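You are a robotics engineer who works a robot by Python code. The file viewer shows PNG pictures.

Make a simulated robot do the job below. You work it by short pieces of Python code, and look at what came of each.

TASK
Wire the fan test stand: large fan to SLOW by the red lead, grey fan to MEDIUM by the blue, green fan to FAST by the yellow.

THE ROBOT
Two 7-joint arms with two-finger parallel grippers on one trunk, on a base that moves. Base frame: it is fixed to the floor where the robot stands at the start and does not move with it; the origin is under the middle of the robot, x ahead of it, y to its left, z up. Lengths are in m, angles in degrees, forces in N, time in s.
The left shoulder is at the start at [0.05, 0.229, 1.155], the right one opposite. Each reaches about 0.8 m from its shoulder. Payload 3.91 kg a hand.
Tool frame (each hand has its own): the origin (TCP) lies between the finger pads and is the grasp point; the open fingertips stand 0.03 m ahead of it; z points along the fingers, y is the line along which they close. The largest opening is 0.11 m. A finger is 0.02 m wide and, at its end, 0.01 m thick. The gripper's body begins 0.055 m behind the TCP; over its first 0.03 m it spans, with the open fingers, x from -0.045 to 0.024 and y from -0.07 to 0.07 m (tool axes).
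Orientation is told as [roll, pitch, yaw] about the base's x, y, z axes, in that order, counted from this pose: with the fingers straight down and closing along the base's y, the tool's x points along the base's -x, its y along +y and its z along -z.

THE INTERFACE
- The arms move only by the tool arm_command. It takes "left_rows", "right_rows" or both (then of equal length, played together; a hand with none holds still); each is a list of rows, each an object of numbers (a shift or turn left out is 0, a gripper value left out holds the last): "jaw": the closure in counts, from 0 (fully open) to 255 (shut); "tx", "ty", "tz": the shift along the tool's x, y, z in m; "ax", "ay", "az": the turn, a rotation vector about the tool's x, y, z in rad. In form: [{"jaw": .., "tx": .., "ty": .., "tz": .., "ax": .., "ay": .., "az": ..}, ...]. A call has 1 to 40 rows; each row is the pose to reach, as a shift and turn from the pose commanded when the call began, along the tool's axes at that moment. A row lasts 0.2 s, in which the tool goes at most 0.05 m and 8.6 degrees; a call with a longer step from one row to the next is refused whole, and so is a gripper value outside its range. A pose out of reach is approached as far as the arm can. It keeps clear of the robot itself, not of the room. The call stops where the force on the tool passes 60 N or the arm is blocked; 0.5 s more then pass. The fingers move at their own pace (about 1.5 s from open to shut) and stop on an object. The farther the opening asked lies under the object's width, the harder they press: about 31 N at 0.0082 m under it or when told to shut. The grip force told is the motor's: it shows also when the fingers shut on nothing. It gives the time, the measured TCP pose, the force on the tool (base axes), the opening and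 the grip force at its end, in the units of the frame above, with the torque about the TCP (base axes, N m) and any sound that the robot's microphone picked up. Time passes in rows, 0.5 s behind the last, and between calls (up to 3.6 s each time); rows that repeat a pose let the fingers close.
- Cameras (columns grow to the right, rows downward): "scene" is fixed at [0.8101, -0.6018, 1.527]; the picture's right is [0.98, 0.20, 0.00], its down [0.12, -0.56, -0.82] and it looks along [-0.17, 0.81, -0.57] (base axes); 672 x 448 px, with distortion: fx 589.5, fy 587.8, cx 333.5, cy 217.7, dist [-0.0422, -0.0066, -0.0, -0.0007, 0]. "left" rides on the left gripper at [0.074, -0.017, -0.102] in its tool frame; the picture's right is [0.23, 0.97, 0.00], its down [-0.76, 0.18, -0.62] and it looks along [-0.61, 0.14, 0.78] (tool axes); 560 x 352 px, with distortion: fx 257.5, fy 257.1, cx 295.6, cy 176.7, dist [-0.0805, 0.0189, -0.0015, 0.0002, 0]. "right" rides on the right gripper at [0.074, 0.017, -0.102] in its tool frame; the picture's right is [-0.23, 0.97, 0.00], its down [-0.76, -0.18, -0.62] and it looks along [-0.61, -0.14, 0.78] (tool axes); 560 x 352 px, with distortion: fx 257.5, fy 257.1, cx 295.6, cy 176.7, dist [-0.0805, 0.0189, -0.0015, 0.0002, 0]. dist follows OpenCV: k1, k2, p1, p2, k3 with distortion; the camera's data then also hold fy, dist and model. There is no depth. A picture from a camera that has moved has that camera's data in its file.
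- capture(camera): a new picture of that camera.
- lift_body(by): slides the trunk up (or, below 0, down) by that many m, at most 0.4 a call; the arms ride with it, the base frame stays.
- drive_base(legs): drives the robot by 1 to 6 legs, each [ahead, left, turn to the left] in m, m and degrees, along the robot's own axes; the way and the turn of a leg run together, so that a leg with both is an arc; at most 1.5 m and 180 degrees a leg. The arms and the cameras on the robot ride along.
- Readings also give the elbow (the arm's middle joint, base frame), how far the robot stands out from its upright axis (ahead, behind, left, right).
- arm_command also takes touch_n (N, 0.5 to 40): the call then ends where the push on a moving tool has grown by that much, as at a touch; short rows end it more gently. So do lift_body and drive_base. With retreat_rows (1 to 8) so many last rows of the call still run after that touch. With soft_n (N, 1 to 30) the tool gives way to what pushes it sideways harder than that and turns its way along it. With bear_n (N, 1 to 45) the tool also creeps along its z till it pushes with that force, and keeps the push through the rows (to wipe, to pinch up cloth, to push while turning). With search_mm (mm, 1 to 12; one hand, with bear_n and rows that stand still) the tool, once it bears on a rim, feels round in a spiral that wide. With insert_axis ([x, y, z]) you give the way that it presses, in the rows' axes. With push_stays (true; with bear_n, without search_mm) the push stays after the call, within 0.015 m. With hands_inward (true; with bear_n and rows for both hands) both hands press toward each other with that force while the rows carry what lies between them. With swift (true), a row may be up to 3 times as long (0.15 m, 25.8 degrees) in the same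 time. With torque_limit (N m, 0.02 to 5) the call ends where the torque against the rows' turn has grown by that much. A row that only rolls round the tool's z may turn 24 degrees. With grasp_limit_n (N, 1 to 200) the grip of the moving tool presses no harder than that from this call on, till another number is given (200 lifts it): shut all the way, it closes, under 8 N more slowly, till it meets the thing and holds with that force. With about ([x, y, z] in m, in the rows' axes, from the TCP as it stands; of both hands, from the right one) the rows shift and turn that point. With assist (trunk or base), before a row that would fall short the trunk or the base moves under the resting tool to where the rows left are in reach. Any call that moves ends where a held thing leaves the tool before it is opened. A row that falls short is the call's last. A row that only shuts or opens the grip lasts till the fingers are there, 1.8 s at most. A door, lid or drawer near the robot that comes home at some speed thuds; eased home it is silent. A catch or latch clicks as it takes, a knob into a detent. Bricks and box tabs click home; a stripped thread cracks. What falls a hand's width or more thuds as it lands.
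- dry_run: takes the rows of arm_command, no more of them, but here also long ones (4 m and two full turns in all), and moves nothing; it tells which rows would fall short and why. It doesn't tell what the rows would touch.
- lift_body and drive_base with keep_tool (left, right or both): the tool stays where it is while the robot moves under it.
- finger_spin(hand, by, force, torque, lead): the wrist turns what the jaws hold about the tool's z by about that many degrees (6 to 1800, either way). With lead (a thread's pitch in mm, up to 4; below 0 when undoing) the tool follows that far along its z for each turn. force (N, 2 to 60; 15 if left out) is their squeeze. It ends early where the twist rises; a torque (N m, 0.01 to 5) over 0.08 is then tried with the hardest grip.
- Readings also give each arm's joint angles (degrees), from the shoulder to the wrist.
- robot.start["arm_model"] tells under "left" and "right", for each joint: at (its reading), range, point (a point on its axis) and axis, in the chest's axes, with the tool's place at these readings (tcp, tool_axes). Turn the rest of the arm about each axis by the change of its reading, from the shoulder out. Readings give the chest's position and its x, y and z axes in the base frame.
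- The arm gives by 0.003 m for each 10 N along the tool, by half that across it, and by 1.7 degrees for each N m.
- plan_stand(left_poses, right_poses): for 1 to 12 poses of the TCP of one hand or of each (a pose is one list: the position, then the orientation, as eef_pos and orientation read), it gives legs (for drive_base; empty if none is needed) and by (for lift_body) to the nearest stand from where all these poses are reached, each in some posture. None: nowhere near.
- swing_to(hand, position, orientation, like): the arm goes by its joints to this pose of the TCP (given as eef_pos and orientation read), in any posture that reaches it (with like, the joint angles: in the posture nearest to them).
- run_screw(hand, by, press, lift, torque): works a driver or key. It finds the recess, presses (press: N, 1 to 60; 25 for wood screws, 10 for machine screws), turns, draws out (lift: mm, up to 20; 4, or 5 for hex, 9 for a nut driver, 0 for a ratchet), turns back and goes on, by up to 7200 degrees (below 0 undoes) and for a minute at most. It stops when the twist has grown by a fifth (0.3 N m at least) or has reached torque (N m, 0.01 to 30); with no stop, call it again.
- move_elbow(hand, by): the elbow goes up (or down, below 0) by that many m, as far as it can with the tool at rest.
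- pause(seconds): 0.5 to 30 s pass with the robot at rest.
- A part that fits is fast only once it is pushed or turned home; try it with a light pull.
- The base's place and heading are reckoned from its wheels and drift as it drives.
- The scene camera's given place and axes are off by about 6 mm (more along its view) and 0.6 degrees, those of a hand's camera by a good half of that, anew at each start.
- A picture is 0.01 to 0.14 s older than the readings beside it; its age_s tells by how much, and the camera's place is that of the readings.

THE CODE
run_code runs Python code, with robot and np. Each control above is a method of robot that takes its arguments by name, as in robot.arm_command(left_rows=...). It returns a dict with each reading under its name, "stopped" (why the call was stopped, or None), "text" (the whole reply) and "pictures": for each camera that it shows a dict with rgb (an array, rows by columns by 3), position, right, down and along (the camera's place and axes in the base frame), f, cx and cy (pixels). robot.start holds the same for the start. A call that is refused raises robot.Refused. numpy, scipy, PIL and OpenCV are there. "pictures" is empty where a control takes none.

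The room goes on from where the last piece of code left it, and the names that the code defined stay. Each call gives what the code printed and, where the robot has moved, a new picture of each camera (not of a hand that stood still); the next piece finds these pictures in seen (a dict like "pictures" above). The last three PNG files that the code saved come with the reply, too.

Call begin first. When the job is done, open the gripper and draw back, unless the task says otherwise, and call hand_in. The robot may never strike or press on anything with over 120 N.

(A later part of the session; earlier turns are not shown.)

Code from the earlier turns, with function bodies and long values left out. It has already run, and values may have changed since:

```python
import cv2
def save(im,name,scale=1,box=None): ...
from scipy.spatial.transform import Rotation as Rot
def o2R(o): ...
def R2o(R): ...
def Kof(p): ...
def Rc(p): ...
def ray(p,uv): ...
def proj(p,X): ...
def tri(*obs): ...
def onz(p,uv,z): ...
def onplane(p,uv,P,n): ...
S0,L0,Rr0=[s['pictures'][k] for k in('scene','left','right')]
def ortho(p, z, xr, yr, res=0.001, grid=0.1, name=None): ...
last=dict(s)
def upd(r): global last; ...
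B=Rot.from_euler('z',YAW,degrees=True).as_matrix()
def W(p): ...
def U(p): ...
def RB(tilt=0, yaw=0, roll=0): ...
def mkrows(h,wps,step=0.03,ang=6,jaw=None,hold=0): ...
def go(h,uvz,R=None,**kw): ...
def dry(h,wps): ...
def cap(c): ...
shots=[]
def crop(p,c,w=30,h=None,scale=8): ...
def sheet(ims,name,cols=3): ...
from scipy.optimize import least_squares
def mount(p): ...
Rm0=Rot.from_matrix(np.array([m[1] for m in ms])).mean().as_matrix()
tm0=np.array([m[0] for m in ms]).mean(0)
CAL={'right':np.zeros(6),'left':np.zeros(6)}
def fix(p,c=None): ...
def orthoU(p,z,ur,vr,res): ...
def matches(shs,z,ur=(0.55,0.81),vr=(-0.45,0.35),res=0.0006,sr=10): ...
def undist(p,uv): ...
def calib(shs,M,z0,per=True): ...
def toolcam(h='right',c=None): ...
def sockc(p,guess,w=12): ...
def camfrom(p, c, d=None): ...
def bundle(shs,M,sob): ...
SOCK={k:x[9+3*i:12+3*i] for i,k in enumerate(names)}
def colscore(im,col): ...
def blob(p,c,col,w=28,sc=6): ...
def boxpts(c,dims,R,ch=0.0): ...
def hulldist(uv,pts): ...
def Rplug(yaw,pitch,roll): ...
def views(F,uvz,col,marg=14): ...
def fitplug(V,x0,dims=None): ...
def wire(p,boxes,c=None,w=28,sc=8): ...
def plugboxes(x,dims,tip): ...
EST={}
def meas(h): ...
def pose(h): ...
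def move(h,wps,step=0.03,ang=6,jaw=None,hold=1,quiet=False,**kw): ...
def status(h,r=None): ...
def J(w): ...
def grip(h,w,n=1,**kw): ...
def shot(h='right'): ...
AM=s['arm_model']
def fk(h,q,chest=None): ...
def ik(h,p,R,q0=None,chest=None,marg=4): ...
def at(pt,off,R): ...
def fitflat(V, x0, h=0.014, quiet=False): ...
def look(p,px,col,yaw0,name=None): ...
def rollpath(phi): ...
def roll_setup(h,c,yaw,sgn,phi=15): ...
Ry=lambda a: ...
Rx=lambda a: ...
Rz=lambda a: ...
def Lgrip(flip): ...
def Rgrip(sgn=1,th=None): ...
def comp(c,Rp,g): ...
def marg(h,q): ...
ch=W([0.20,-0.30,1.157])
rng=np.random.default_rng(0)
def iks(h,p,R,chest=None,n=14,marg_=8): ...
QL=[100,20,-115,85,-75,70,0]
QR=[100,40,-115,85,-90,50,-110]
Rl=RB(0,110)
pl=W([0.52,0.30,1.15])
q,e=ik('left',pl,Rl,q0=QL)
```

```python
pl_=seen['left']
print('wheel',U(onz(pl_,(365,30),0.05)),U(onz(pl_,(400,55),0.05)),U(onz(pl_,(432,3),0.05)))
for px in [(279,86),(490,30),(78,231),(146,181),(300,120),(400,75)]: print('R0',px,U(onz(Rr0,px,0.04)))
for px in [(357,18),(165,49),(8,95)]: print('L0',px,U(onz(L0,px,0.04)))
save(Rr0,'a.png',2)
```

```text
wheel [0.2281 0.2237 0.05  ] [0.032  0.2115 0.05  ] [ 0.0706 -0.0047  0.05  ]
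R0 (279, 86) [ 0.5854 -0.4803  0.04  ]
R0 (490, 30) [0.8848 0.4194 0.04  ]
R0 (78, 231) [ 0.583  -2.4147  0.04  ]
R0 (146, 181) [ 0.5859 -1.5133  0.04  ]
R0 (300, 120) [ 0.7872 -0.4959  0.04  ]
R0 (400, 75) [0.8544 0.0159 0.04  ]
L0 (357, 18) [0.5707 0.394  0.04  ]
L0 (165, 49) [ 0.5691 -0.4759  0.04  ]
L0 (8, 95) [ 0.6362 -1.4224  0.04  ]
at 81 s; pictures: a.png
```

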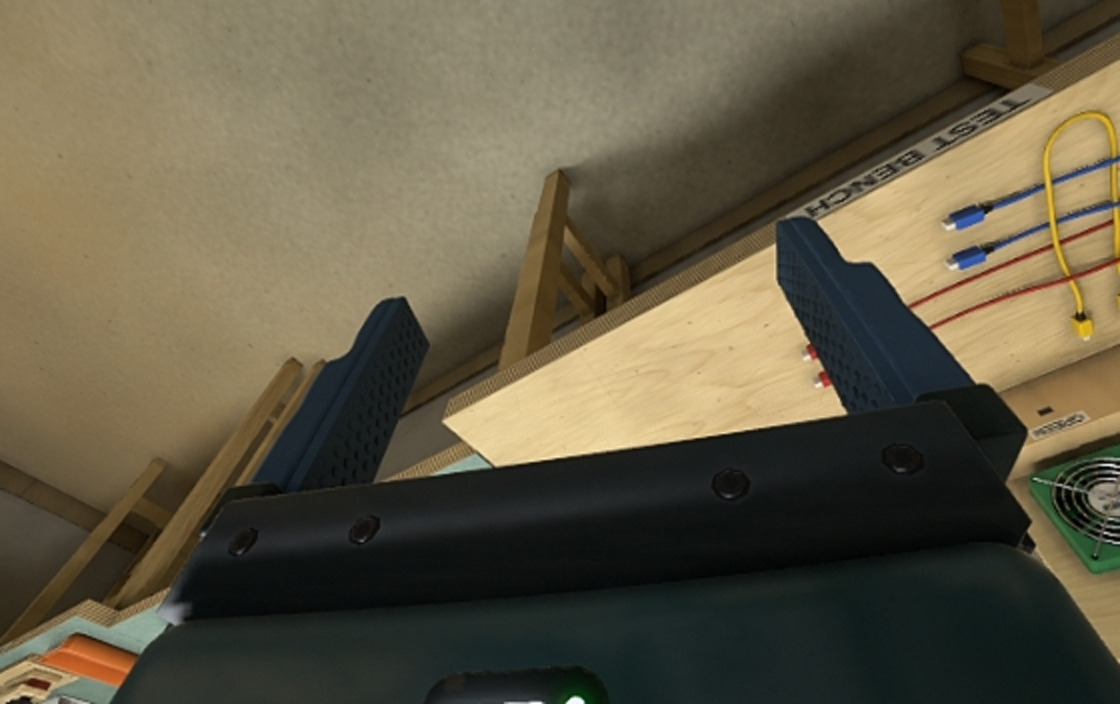

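```python
def drive(legs,**kw):
    r=upd(robot.drive_base(legs=legs,**kw));EST.clear();print('stopped',r['stopped'],'base',U([*last['robot x, y, heading'][:2],0]),last['robot x, y, heading'][2],'chest',U(last['chest position']));return r
drive([[0.055,-0.38,0]])
status('right');status('left')
go('right',[0.66,-0.45,1.0],RB(20,-10));
go('right',[0.70,-0.36,0.93],RB(25,0),jaw=0,hold=2);p1=shot()
go('right',[0.71,-0.36,0.915],RB(0,-10));p2=shot()
save(p1,'a.png',2)
```

```text
stopped None base [ 0.191  -0.3069  0.    ] 21.5 chest [ 0.1901 -0.3032  1.1647]
r t 85.0 uvz [ 0.6204 -0.6046  1.079 ] o [  0.1 -19.8 -19.8] F [-0.2  0.4  0. ] T [-0.01  0.    0.  ] open 0.0398 ff 0.1 q [112.0, 67.8, -96.5, 120.9, -94.8, 91.7, -107.9]
l t 85.0 uvz [ 0.5775 -0.0837  1.1498] o [ -0.1   0.1 110. ] F [-0.7  0.3 -0.8] T [-0.01  0.01  0.03] open 0.1101 ff 0.1 q [125.8, 51.7, -100.6, 110.3, -63.3, 98.9, -11.6]
r t 86.8 uvz [ 0.6599 -0.4499  1.0002] o [ -0.3 -20.  -10. ] F [ 0.4 -0.4  0.3] T [-0.02 -0.02 -0.02] open 0.0398 ff 0.0 q [101.0, 40.4, -100.2, 113.5, -103.5, 82.0, -95.1]
r t 88.3 uvz [ 0.7008 -0.3609  0.9309] o [  0.3 -24.8   0.1] F [-0.1 -0.4  0. ] T [-0.01 -0.01 -0.01] open 0.1096 ff 0.2 q [92.1, 24.4, -103.6, 100.6, -115.8, 72.4, -97.0]
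r t 89.8 uvz [ 0.7105 -0.3598  0.915 ] o [ -0.1   0.  -10.1] F [0.2 0.  0.7] T [ 0.01 -0.01  0.02] open 0.1096 ff 0.1 q [87.8, 17.6, -97.6, 76.7, -90.0, 81.5, -110.3]
at 90 s; pictures: scene, right, left, a.png
```

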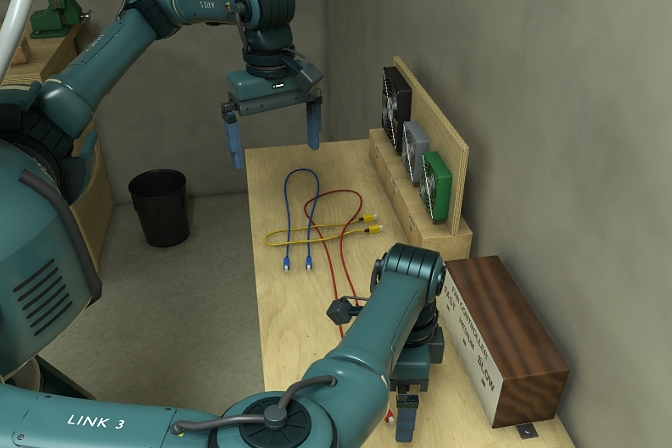

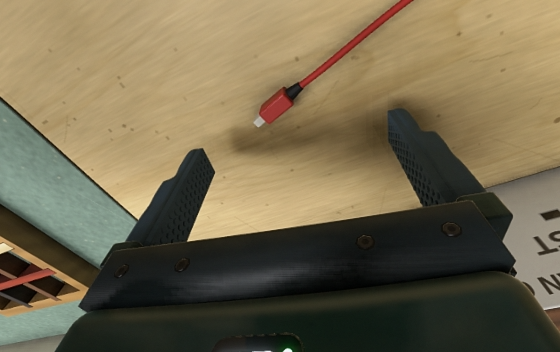

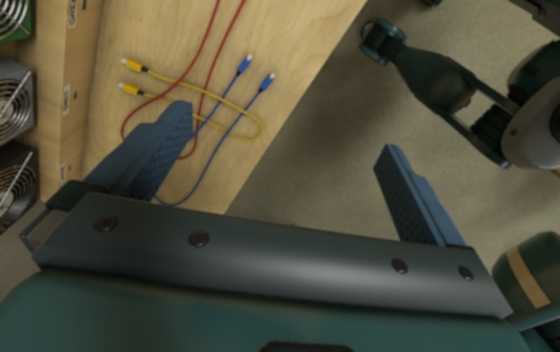

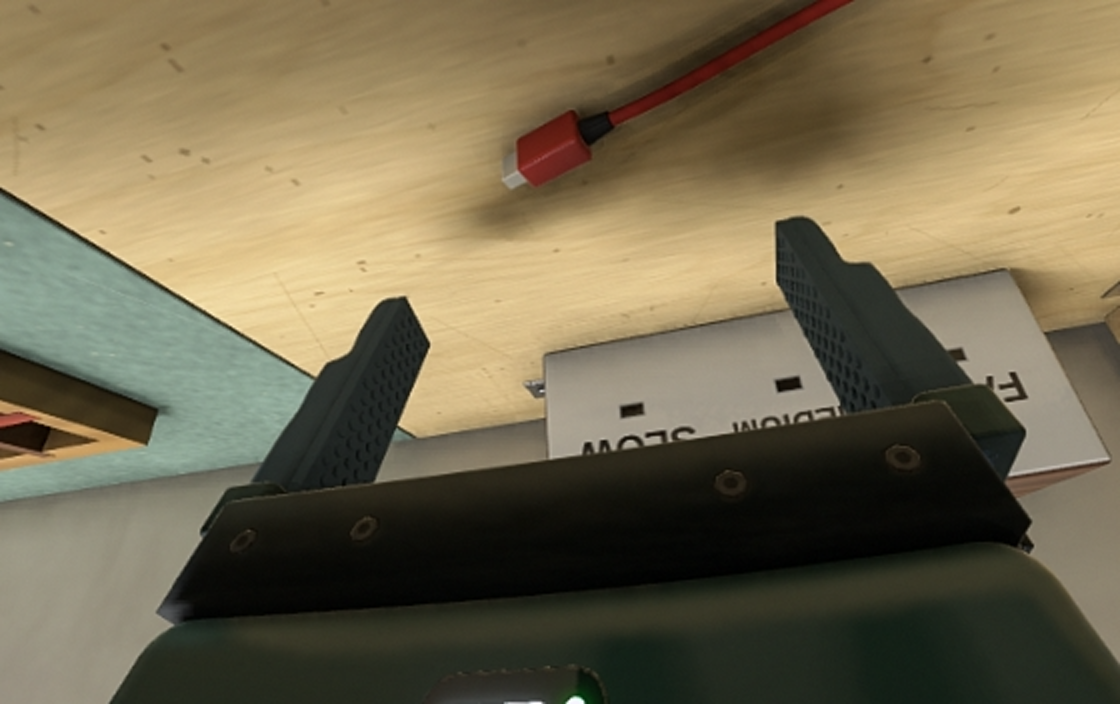

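```python
def fitpose(V,x0,dims=(0.0197,0.0095,0.0135),prior=None,quiet=False):
    x0=np.array(x0,float);sc=np.array([1,1,1,1000,1000,1000.])
    def res(y):
        x=y*sc;P=boxpts(W(x[:3]),dims,Rplug(*x[3:6]),0.001)
        r=[hulldist(proj(p,P),b) for i,p,b in V]
        if prior is not None: r.append((x-x0)/np.array(prior))
        return np.concatenate(r)
    o=least_squares(res,x0/sc,loss='soft_l1',f_scale=0.4,x_scale=0.001);x=o.x*sc
    if not quiet: print('fit n',len(V),'med',np.median(abs(o.fun)).round(2),x)
    return x
DIM=(0.0197,0.0095,0.0135);TIP=(0.0065,0.0045,0.0095)
V=[(0,p1,blob(p1,(277,75),'red')),(1,p2,blob(p2,(277,105),'red'))]
g=U(onz(p2,V[1][2].mean(0),0.8675));print(g)
xp=fitpose(V,[*g,-62,0,0],prior=[1,1,0.0002,100,1,1])
sheet([wire(q,plugboxes(xp,DIM,TIP),w=36) for q in (p1,p2)],'a.png',2)
for k,gs in (('SLOW',(316,205)),('MEDIUM',(394,192))):
    c=sockc(p1,gs).mean(0);print(k,U(onplane(p1,c,W(SOCK[k]),B[:,0])),SOCK[k],U(onz(p1,c,0.9028)))
```

```text
[ 0.6909 -0.3637  0.8675]
fit n 2 med 0.29 [  0.6911  -0.3641   0.8674 -75.0331  -4.956   -0.2082]
SLOW [ 0.8193 -0.3624  0.9049] [ 0.8193 -0.3587  0.9031] [ 0.8247 -0.3629  0.9028]
MEDIUM [ 0.8185 -0.2882  0.9048] [ 0.8185 -0.2841  0.9028] [ 0.8237 -0.2871  0.9028]
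at 90 s; pictures: a.png
```

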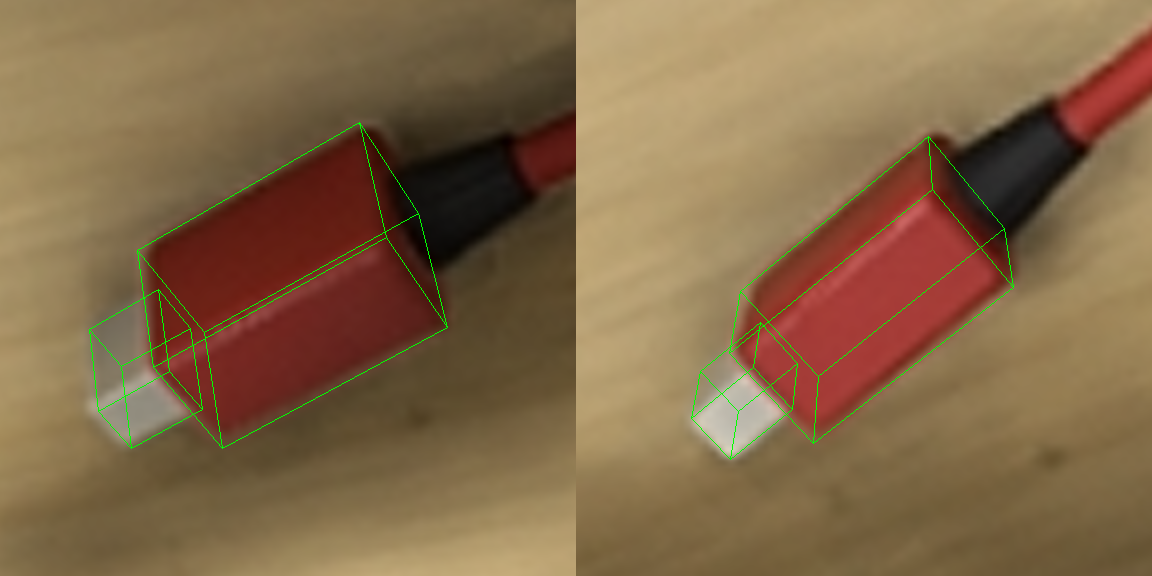

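```python
go('right',[0.64,-0.50,1.0],RB(25,0),quiet=True)
go('right',[0.62,-0.66,1.03],RB(25,0))
lsh=[]
for uvz,R in [([0.68,-0.33,1.0],RB(0,105)),([0.69,-0.36,0.925],RB(0,105)),([0.67,-0.33,0.915],RB(0,60)),([0.70,-0.34,0.925],RB(0,140)),([0.70,-0.39,0.915],RB(0,105))]:
    dry('left',[(W(uvz),R)]);go('left',uvz,R);shot('left');lsh.append(shots[-1])
sheet([q['rgb'] for q in lsh],'a.png',2)
sheet([crop(lsh[-1],(183,118),30,30,10),crop(lsh[-1],(385,160),30,30,10)],'b.png',2)
```

```text
r t 93.3 uvz [ 0.6198 -0.6585  1.0301] o [ -0.1 -25.1   0.1] F [-0.2 -0.2  0.1] T [0.   0.01 0.02] open 0.1096 ff 0.1 q [101.9, 83.2, -95.6, 123.2, -101.9, 75.5, -138.2]
every row is in reach
l t 96.1 uvz [ 0.679  -0.3305  0.9986] o [  0.   -0.2 105.2] F [-0.6  0.4  0.6] T [-0.02  0.01  0.01] open 0.1101 ff 0.1 q [103.0, 4.6, -104.5, 74.0, -73.6, 81.2, -8.8]
every row is in reach
l t 97.3 uvz [ 0.6914 -0.3607  0.9248] o [  0.   -0.1 105.2] F [ 0.2 -0.2 -0.4] T [-0.02 -0.   -0.02] open 0.1101 ff 0.1 q [94.6, -2.7, -107.8, 64.2, -77.7, 76.0, -10.6]
every row is in reach
l t 99.3 uvz [ 0.6702 -0.3284  0.916 ] o [ 0.   0.2 59.7] F [ 0.4 -0.5  0.1] T [-0.02  0.01  0.01] open 0.1101 ff 0.2 q [94.7, 4.7, -107.9, 76.1, -80.9, 74.3, -51.3]
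every row is in reach
l t 102.5 uvz [ 0.6999 -0.3395  0.9247] o [  0.    0.1 140. ] F [-0.4 -0.1 -0.8] T [ 0.   -0.05  0.  ] open 0.1101 ff 0.0 q [96.0, -0.3, -110.7, 65.3, -75.3, 73.9, 22.1]
every row is in reach
l t 104.3 uvz [ 0.7001 -0.3913  0.9157] o [  0.1   0.  105.1] F [-0.2 -0.8 -0.3] T [-0.03  0.01 -0.02] open 0.1101 ff 0.1 q [91.9, -9.8, -108.1, 53.4, -77.1, 76.5, -13.9]
at 104 s; pictures: scene, right, left, a.png, b.png
```

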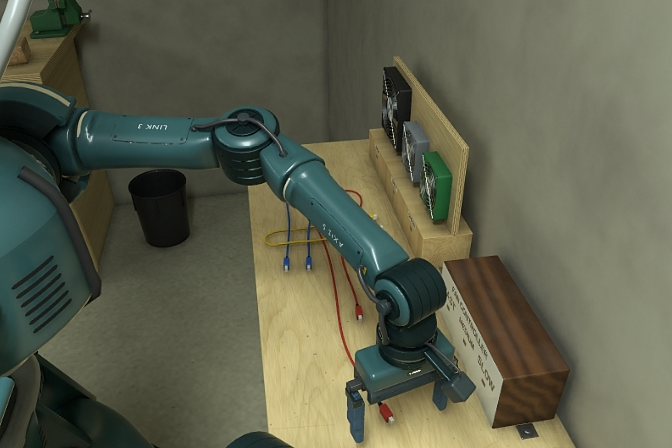

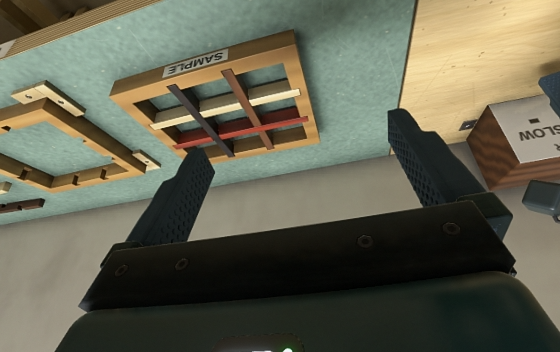

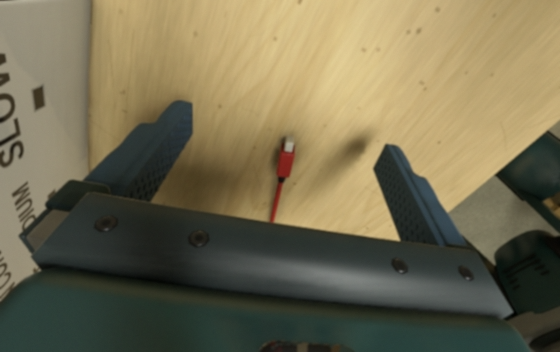

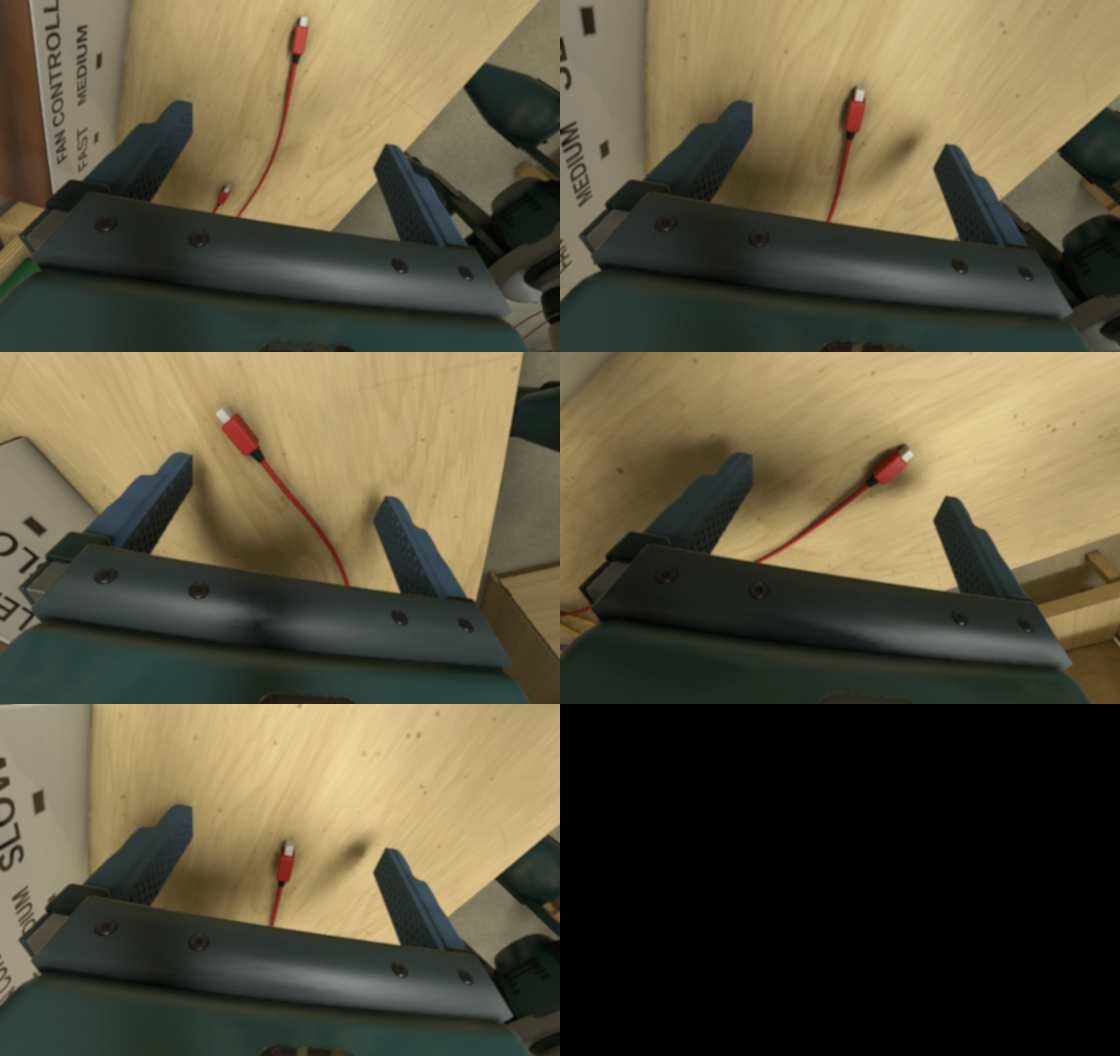

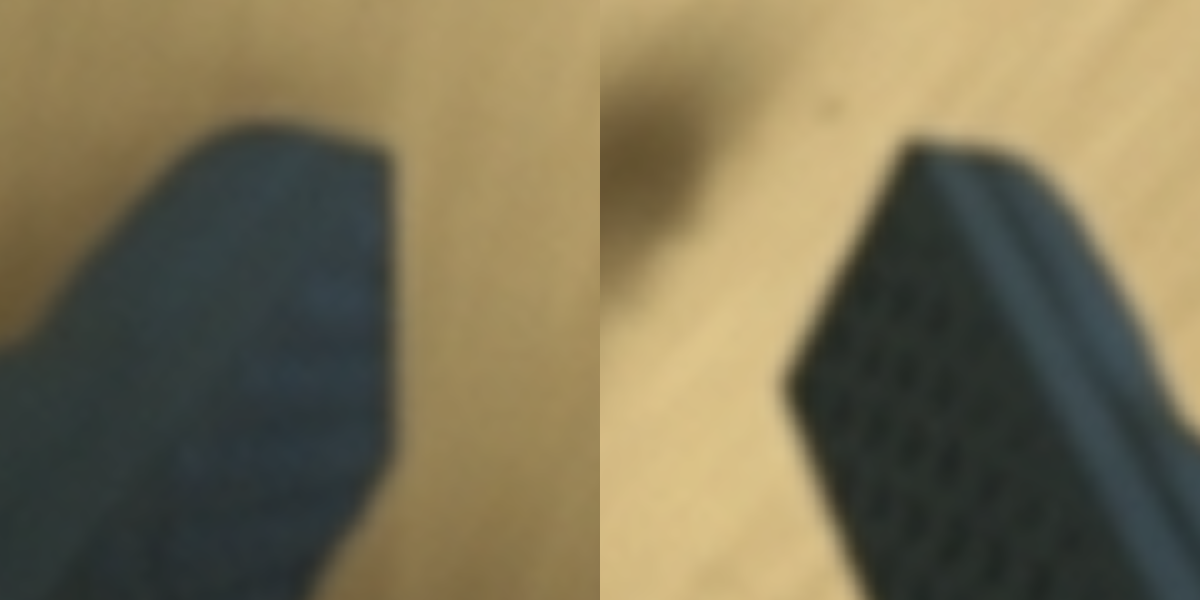

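```python
MNT={'right':(tm0,Rm0),'left':(tm0*[1,-1,1],np.diag([1,-1,1.])@Rm0@np.diag([-1,1,1.]))}
print([mount(q)[0] for q in lsh],MNT['left'][1],mount(lsh[0])[1])
def camfrom(p,c=None,d=None):
    tm,Rm=MNT[p['hand']];c=CAL[p['hand']] if c is None else c
    q=dict(p)
    Ra=Rot.from_matrix([p['R']@Rm,Rc(p)]).mean([2,1]).as_matrix()
    q['position']=(p['position']+2*(p['tcp']+p['R']@tm))/3;q['right'],q['down'],q['along']=Ra.T
    q=fix(q,c)
    if d is not None:
        dR=Rot.from_rotvec(d[:3]).as_matrix();q['position']=q['position']+d[3:];q['right'],q['down'],q['along']=(dR@Rc(q)).T
    return q
def shot(h='right'):
    p=dict(cap(h));p['tcp'],p['R']=pose(h);p['hand']=h;shots.append(p);return camfrom(p)
def toolcam(h,c=None):
    p=dict(shots[0]);p['hand']=h;p['position']=MNT[h][0].copy();p['right'],p['down'],p['along']=MNT[h][1].T;return fix(p,c)
LT=np.array([(191.9,102.8),(192.2,134.0),(385.3,143.3),(372.4,168.0)])
bl=[blob(q,c,'red') for q,c in zip(lsh,[(300,39),(295,117),(240,84),(330,113),(285,165)])]
def res(y):
    c=y[:6];x=y[6:9];d=y[9:].reshape(-1,6)
    P=boxpts(W([x[0],x[1],0.8675]),DIM,Rplug(x[2]*1000,0,0),0.001)
    r=[hulldist(proj(camfrom(q,c,d[i]),P),bl[i])/1.5 for i,q in enumerate(lsh)]
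    T=np.array([[.01,-0.055,.0275],[-.01,-0.055,.0275],[.01,0.055,.0275],[-.01,0.055,.0275]])
    r+=[(proj(toolcam('left',c),T)-LT).ravel()/0.5,c[:3]/0.007,c[3:]/0.004,(d/np.array([.0015]*3+[.0005]*3)).ravel()]
    return np.concatenate(r)
o=least_squares(res,np.r_[np.zeros(6),0.691,-0.364,-0.075,np.zeros(30)],loss='soft_l1',x_scale=0.001)
print(np.degrees(o.x[:3]),o.x[3:6]*1e3,o.x[6:9],o.fun[-44:-36]*0.5,o.x[9:].reshape(-1,6)*1e3)
CAL['left']=o.x[:6];xl=[o.x[6],o.x[7],0.8675,o.x[8]*1000,0,0]
sheet([wire(camfrom(q),plugboxes(xl,DIM,TIP),w=28) for q in lsh],'a.png',3)
```

```text
[array([ 0.0742, -0.0173, -0.1041]), array([ 0.075 , -0.0191, -0.1021]), array([ 0.0727, -0.0175, -0.1032]), array([ 0.0738, -0.0187, -0.1032]), array([ 0.0735, -0.0174, -0.1027])] [[ 0.2273 -0.7614 -0.6072]
 [ 0.9738  0.178   0.1413]
 [ 0.0005 -0.6234  0.7819]] [[ 0.2271 -0.7607 -0.6081]
 [ 0.9738  0.1768  0.1426]
 [-0.001  -0.6246  0.7811]]
[-0.2726  0.3     0.1968] [ 2.2203 -0.3491  1.5815] [ 0.6893 -0.3614 -0.073 ] [ 0.0206 -0.2377  0.0689  1.0722  0.3105 -0.506  -0.5218  1.3166] [[ 0.0074 -0.2215 -0.0236  0.1281  0.0195 -0.0958]
 [ 0.0523  0.12    0.0062  0.0121  0.046   0.1603]
 [-0.0346  0.9451  0.1716 -0.6374  0.0538 -0.1444]
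 [ 0.5168  0.1181 -0.2065 -0.1549  0.5026 -0.3687]
 [-0.5662 -0.5682 -0.0299  0.691  -1.4644  0.0504]]
at 104 s; pictures: a.png
```

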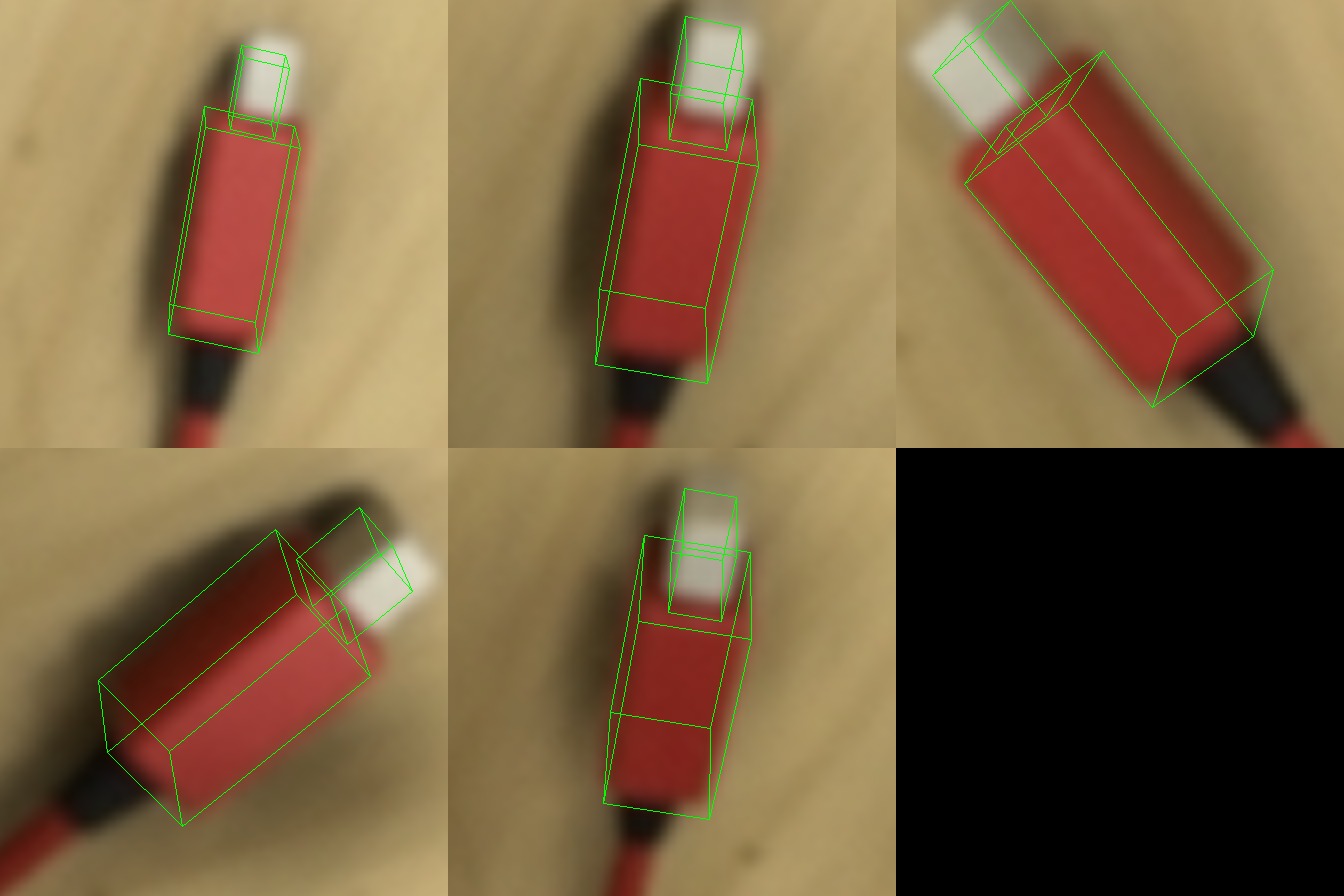

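```python
def tiptop(p,guess,w=8,sc=6,fr=0.6):
    c=tuple(int(round(a)) for a in guess);im=crop(p,c,w,w,sc).astype(float);b=cv2.GaussianBlur(im[...,2],(0,0),2)
    hi=b.max();lo=np.percentile(b,40);m=(b>lo+fr*(hi-lo)).astype(np.uint8);n,lab=cv2.connectedComponents(m)
    k=lab[np.unravel_index(b.argmax(),b.shape)];ys,xs=np.nonzero(lab==k)
    return np.array([(xs.mean()-(sc-1)/2)/sc+c[0]-w,(ys.mean()-(sc-1)/2)/sc+c[1]-w])
def tipw(x): return W(x[:3])+Rplug(*x[3:6])@[DIM[0]/2+TIP[0]/2,0,TIP[2]/2]
tt=[tiptop(q,proj(camfrom(q),tipw(xl))) for q in lsh];print(tt)
def res(y):
    c=y[:6];d=y[9:].reshape(-1,6)
    r=[(proj(camfrom(q,c,d[i]),W([y[6],y[7],0.8722]))-tt[i])/0.4 for i,q in enumerate(lsh)]
    T=np.array([[.01,-0.055,y[8]],[-.01,-0.055,y[8]],[.01,0.055,y[8]],[-.01,0.055,y[8]]])
    r+=[(proj(toolcam('left',c),T)-LT).ravel()/0.5,[(y[8]-0.028)/0.0007],c[:3]/0.007,c[3:]/0.004,(d/np.array([.0015]*3+[.0006]*3)).ravel()]
    return np.concatenate(r)
o=least_squares(res,np.r_[np.zeros(6),0.694,-0.376,0.028,np.zeros(30)],x_scale=0.001)
print(np.degrees(o.x[:3]),o.x[3:6]*1e3,o.x[6:9],o.fun[:19]);CAL['left']=o.x[:6]
print([U(onz(camfrom(q),t,0.8722)) for q,t in zip(lsh,tt)])
print('right says',U(tipw(xp)),[U(onz(q,tiptop(q,proj(q,tipw(xp))),0.8722)) for q in (p1,p2)])
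```

```text
[array([303.4454,  20.7786]), array([299.4308,  95.7053]), array([222.2049,  63.455 ]), array([347.3082, 103.5856]), array([288.9095, 146.038 ])]
[-0.2512 -0.0376  0.1193] [ 3.2219 -0.3282  1.7569] [ 0.6936 -0.3763  0.028 ] [-0.0796 -0.0701 -0.1547  0.1237  0.0416 -0.217  -0.047  -0.1519  0.13    0.1998  0.2422 -1.177   0.5174  1.262   0.4151 -1.709  -1.1104  2.019  -0.034 ]
[array([ 0.6934, -0.3763,  0.8722]), array([ 0.6934, -0.3767,  0.8722]), array([ 0.6939, -0.3759,  0.8722]), array([ 0.6932, -0.3763,  0.8722]), array([ 0.694 , -0.3766,  0.8722])]
right says [ 0.6944 -0.3763  0.8732] [array([ 0.6945, -0.3777,  0.8722]), array([ 0.6947, -0.3772,  0.8722])]
at 104 s; pictures: none, as the robot has not moved
```

```python
def fwd(yaw): return np.array([np.cos(np.radians(yaw)),np.sin(np.radians(yaw)),0])
def tip_in_left(p=None):
    p=p or shot('left');P,R=pose('left')
    g=P+R@[-0.008,0,0.03];g[2]=0.8722
    t=tiptop(p,proj(p,g),w=10);X=onz(p,t,0.8722);print('tip top uvz',U(X),'in tool mm',R.T@(X-P)*1e3);return p,X
yawp=-74;tc=np.array([0.6936,-0.3763,0])
Rl=RB(0,yawp+180);T=tc+fwd(yawp)*0.008
go('left',T+[0,0,0.91],Rl,jaw=J(0.02),hold=5)
go('left',T+[0,0,0.894],Rl,step=0.008)
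r=go('left',T+[0,0,0.887],Rl,step=0.001,touch_n=3,hold=0)
p,X=tip_in_left();save(p,'a.png',5,(220,80,370,220))
```

```text
l t 105.7 uvz [ 0.6954 -0.3859  0.9099] o [  0.    0.  105.8] F [ 0.1 -0.7 -0.3] T [-0.05 -0.01 -0.01] open 0.0195 ff 0.1 q [92.0, -8.1, -108.6, 56.6, -77.7, 75.4, -11.7]
l t 106.4 uvz [ 0.6946 -0.3835  0.8951] o [  0.   0. 106.] F [-0.7  0.2  0.2] T [ 0.01 -0.   -0.01] open 0.0195 ff 0.0 q [90.3, -8.4, -109.4, 55.8, -78.5, 74.1, -11.9]
l t 108.4 uvz [ 0.6961 -0.3837  0.8884] o [  0.    0.  105.8] F [0.2 0.3 0.2] T [-0.04 -0.   -0.02] open 0.0197 ff 0.0 q [89.8, -8.7, -109.6, 55.2, -78.7, 73.9, -12.2]
STOPPED stopped in row 8 (left hand): the force on the tool changed by as much as was asked; the commanded pose now lies on the row's line, as far along as the tool got
  >> stopped in row 8 (left hand): the force on the tool changed by as much as was asked; the commanded pose now lies on the row's line, as far along as the tool got
tip top uvz [ 0.6947 -0.3782  0.8722] in tool mm [-5.6616 -0.1452 16.2   ]
at 108 s; pictures: scene, left, a.png
```

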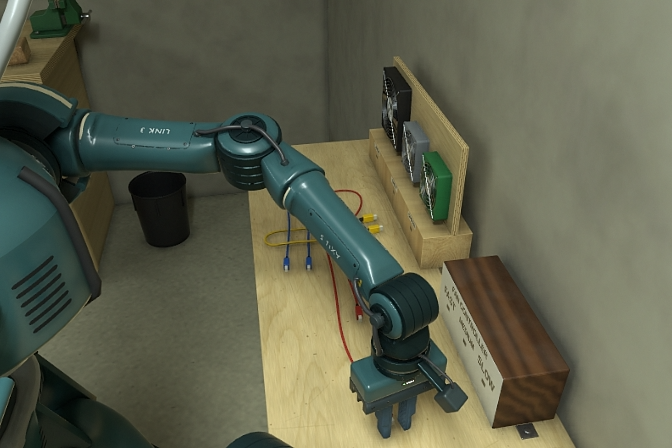

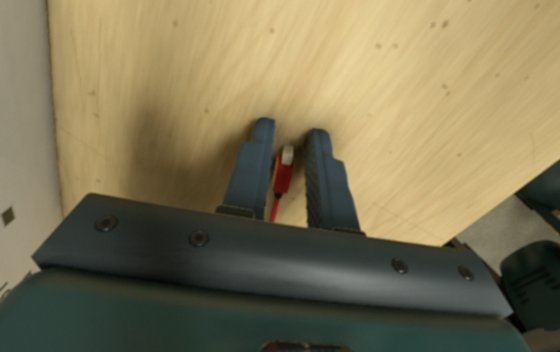

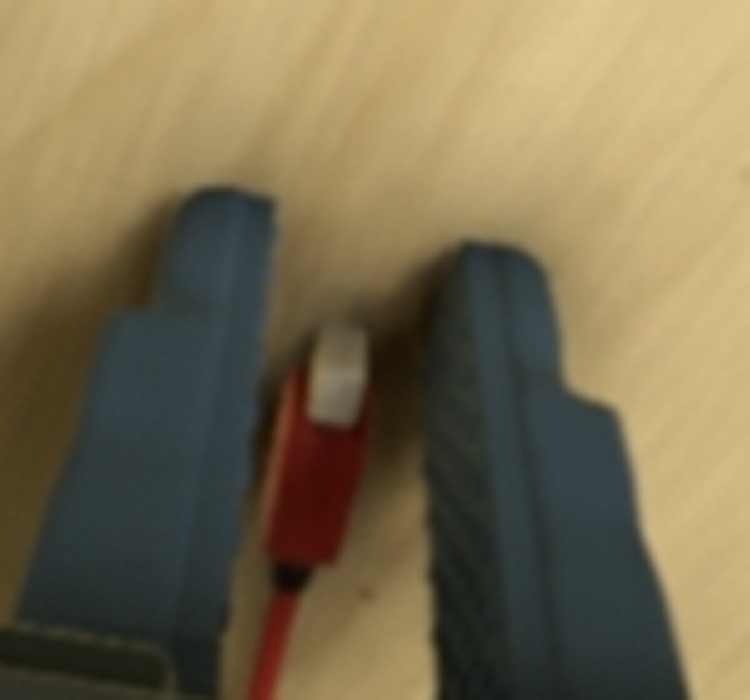

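```python
P,R=pose('left');print(R.T@(onz(p,(220+335/5-0.4,80+400/5-0.4),P[2]-0.03+0.0115)-P)*1e3)
go('left',U(P)+[0,0,0.0012],Rl)
grip('left',0,n=2,grasp_limit_n=25)
pa=shot('left');PL,RL=pose('left')
go('left',U(PL)+[0,0,0.04],Rl,step=0.01)
pb=shot('left');sheet([crop(q,(288,160),45,45,6) for q in (pa,pb)],'a.png',2)
```

```text
[-9.4457  0.4896 18.5   ]
l t 108.9 uvz [ 0.6965 -0.3829  0.8901] o [ -0.1  -0.1 106. ] F [ 0.9  0.5 -0.1] T [ 0.03  0.05 -0.02] open 0.0197 ff 0.1 q [89.9, -8.4, -109.6, 55.5, -78.7, 73.9, -12.1]
l t 110.1 uvz [ 0.6964 -0.3829  0.8902] o [  0.    0.  106.4] F [ 0.8 -1.3  0.2] T [0.   0.01 0.  ] open 0.0039 ff 30.9 q [90.0, -8.4, -109.6, 55.5, -78.7, 73.9, -11.7]
l t 111.5 uvz [ 0.6965 -0.3839  0.931 ] o [  0.    0.1 106.4] F [-0.5 -0.1  0.3] T [-0.03  0.01  0.04] open 0.0039 ff 30.6 q [94.0, -7.4, -107.2, 57.7, -76.9, 77.3, -11.1]
at 112 s; pictures: scene, left, a.png
```

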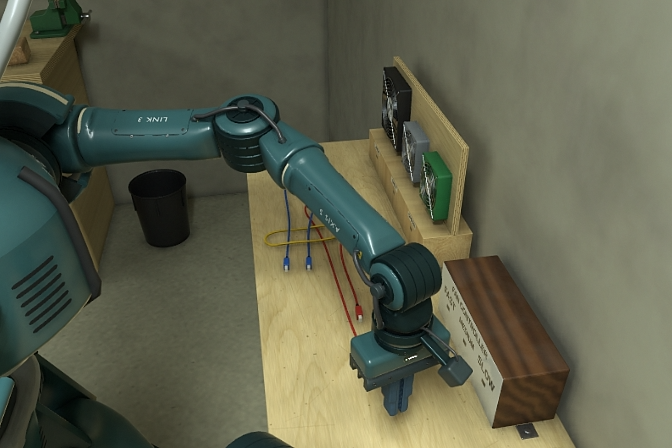

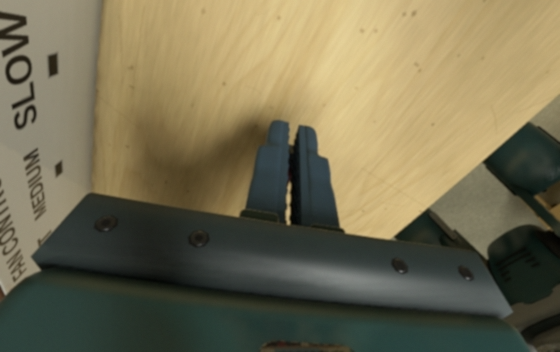

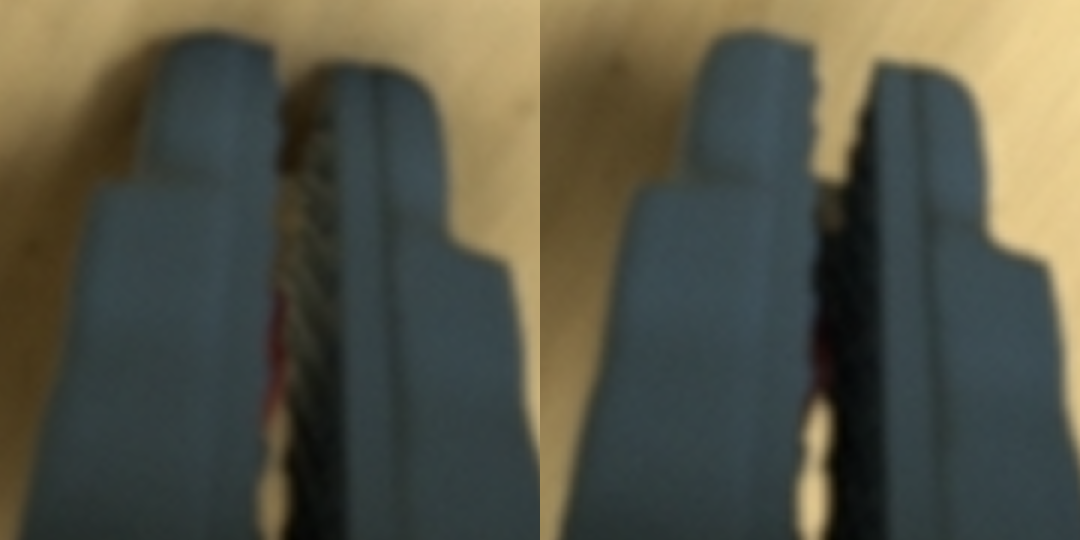

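```python
def inv(g): return -g[1].T@g[0],g[1].T
def plug_from_left():
    P,R=pose('left');return comp(P,R,inv(Lgrip(1)))
def showplug(c,Rp): return np.r_[U(c),Rot.from_matrix(B.T@Rp).as_euler('ZYX',degrees=True)]
cH=W([0.67,-0.33,0.97]);RH=Rplug(0,0,-45)
wps=[comp(W([0.68,-0.35,0.95]),Rplug(-40,0,-10),Lgrip(1)),comp(cH,RH,Lgrip(1))]
dry('left',wps);move('left',wps,ang=5)
pg,Rg=comp(cH,RH,Rgrip())
wps=[(pg-Rg[:,2]*0.14,Rg),(pg-Rg[:,2]*0.05,Rg)]
dry('right',wps+[(pg,Rg)])
```

```text
every row is in reach
l t 115.7 uvz [ 0.6896 -0.3124  0.9873] o [  45.     0.2 -180.2] F [ 0.   0.  -0.4] T [ 0.    0.   -0.01] open 0.0039 ff 30.5 q [87.6, 29.9, -94.6, 88.2, -61.9, 47.9, 44.9]
right hand would fall short: row 7 (row 7: joint 4 at its end (1 is at the shoulder); short by 0.012 m and 2.0 degrees; another posture of the arm reaches the last pose; with assist the robot looks for a place from which the rows are in reach)
at 116 s; pictures: scene, left
```

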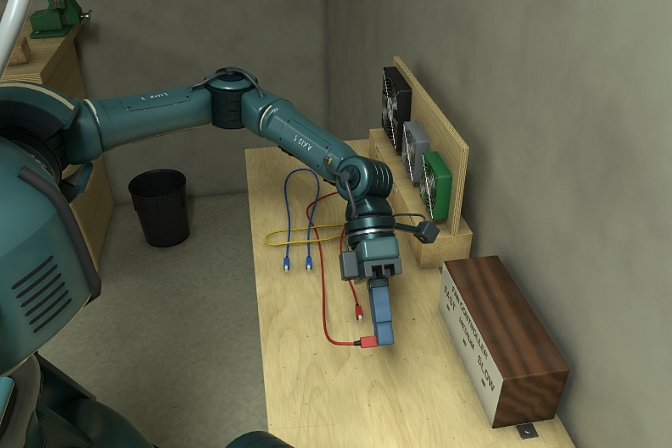

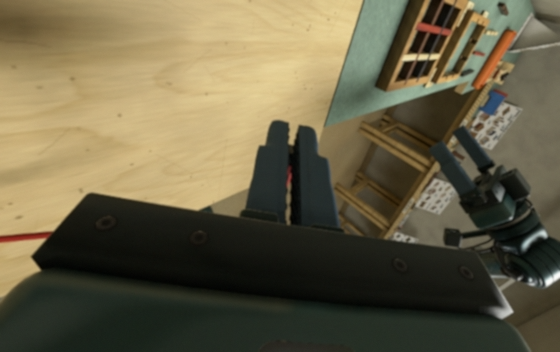

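```python
wps=[(pg-Rg[:,2]*0.04+W([0,-0.08,0]),Rg),(pg-Rg[:,2]*0.04,Rg)]
dry('right',wps+[(pg,Rg)])
move('right',wps,jaw=J(0.04),step=0.02)
p=shot();c,Rp=plug_from_left();x0=showplug(c,Rp);print(x0)
sheet([wire(p,plugboxes(x0,DIM,TIP),w=40),wire(cap('scene'),plugboxes(x0,DIM,TIP),w=32,sc=10)],'a.png',2)
```

```text
every row is in reach
r t 120.0 uvz [ 0.6306 -0.3655  1.0043] o [ 50.6 -23.9 -26.3] F [-0.4 -0.3  0.6] T [ 0.03 -0.03 -0.03] open 0.0399 ff 0.0 q [82.6, 52.5, -92.2, 131.2, -138.8, 45.2, -67.8]
[  0.6695  -0.3299   0.97    -0.05    -0.05   -45.0001]
at 120 s; pictures: scene, right, a.png
```

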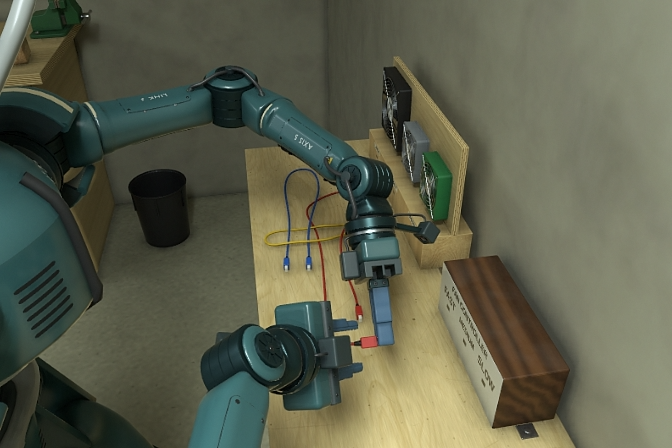

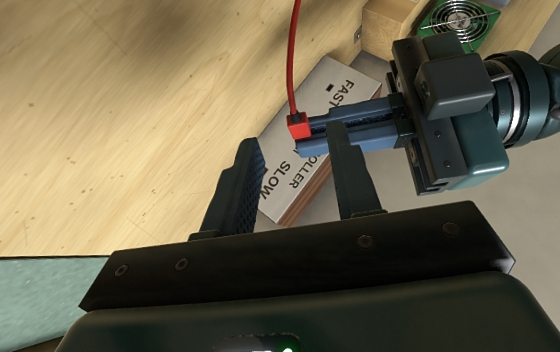

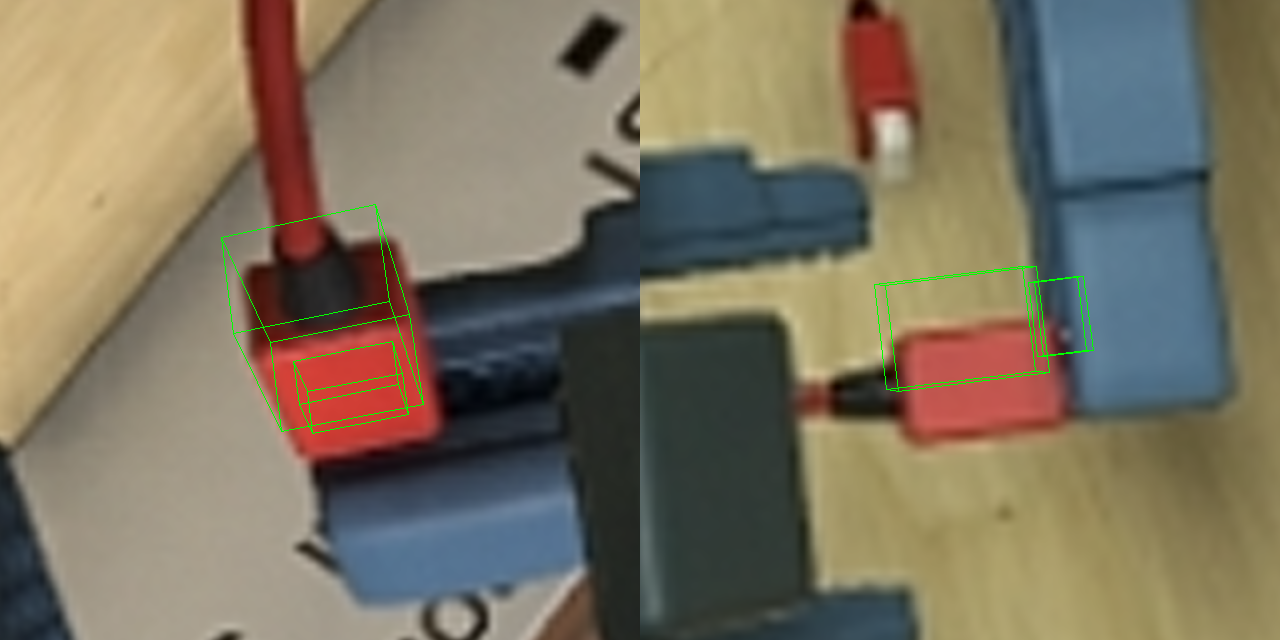

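```python
pA=p
pg2,Rg2=comp(cH,RH,Rgrip(th=15))
wps=[(pg2-Rg2[:,2]*0.03,Rg2)];dry('right',wps);move('right',wps);pB=shot()
def cblob(p,x,col): return blob(p,tuple(np.round(proj(p,W(x[:3]))+[2,4]).astype(int)),col)
V=[(0,pA,cblob(pA,x0,'red')),(1,pB,cblob(pB,x0,'red'))]
xh=fitpose(V,x0,prior=[0.003,0.003,0.003,0.5,0.5,0.5])
sheet([wire(q,plugboxes(xh,DIM,TIP),w=36) for q in (pA,pB)],'a.png',2)
print('shift in plug frame mm',RH.T@(W(xh[:3])-W(x0[:3]))*1e3)
```

```text
every row is in reach
r t 121.5 uvz [ 0.6526 -0.3684  1.0063] o [ 45.8 -10.5 -10.7] F [ 0.4 -0.1  0.3] T [ 0.01 -0.01  0.  ] open 0.0399 ff 0.0 q [91.2, 50.5, -95.9, 114.4, -85.6, 38.7, -112.4]
fit n 2 med 0.49 [  0.6731  -0.3311   0.973    0.9568   0.0831 -46.5891]
shift in plug frame mm [ 3.5701 -2.9762  1.298 ]
at 122 s; pictures: scene, right, a.png
```

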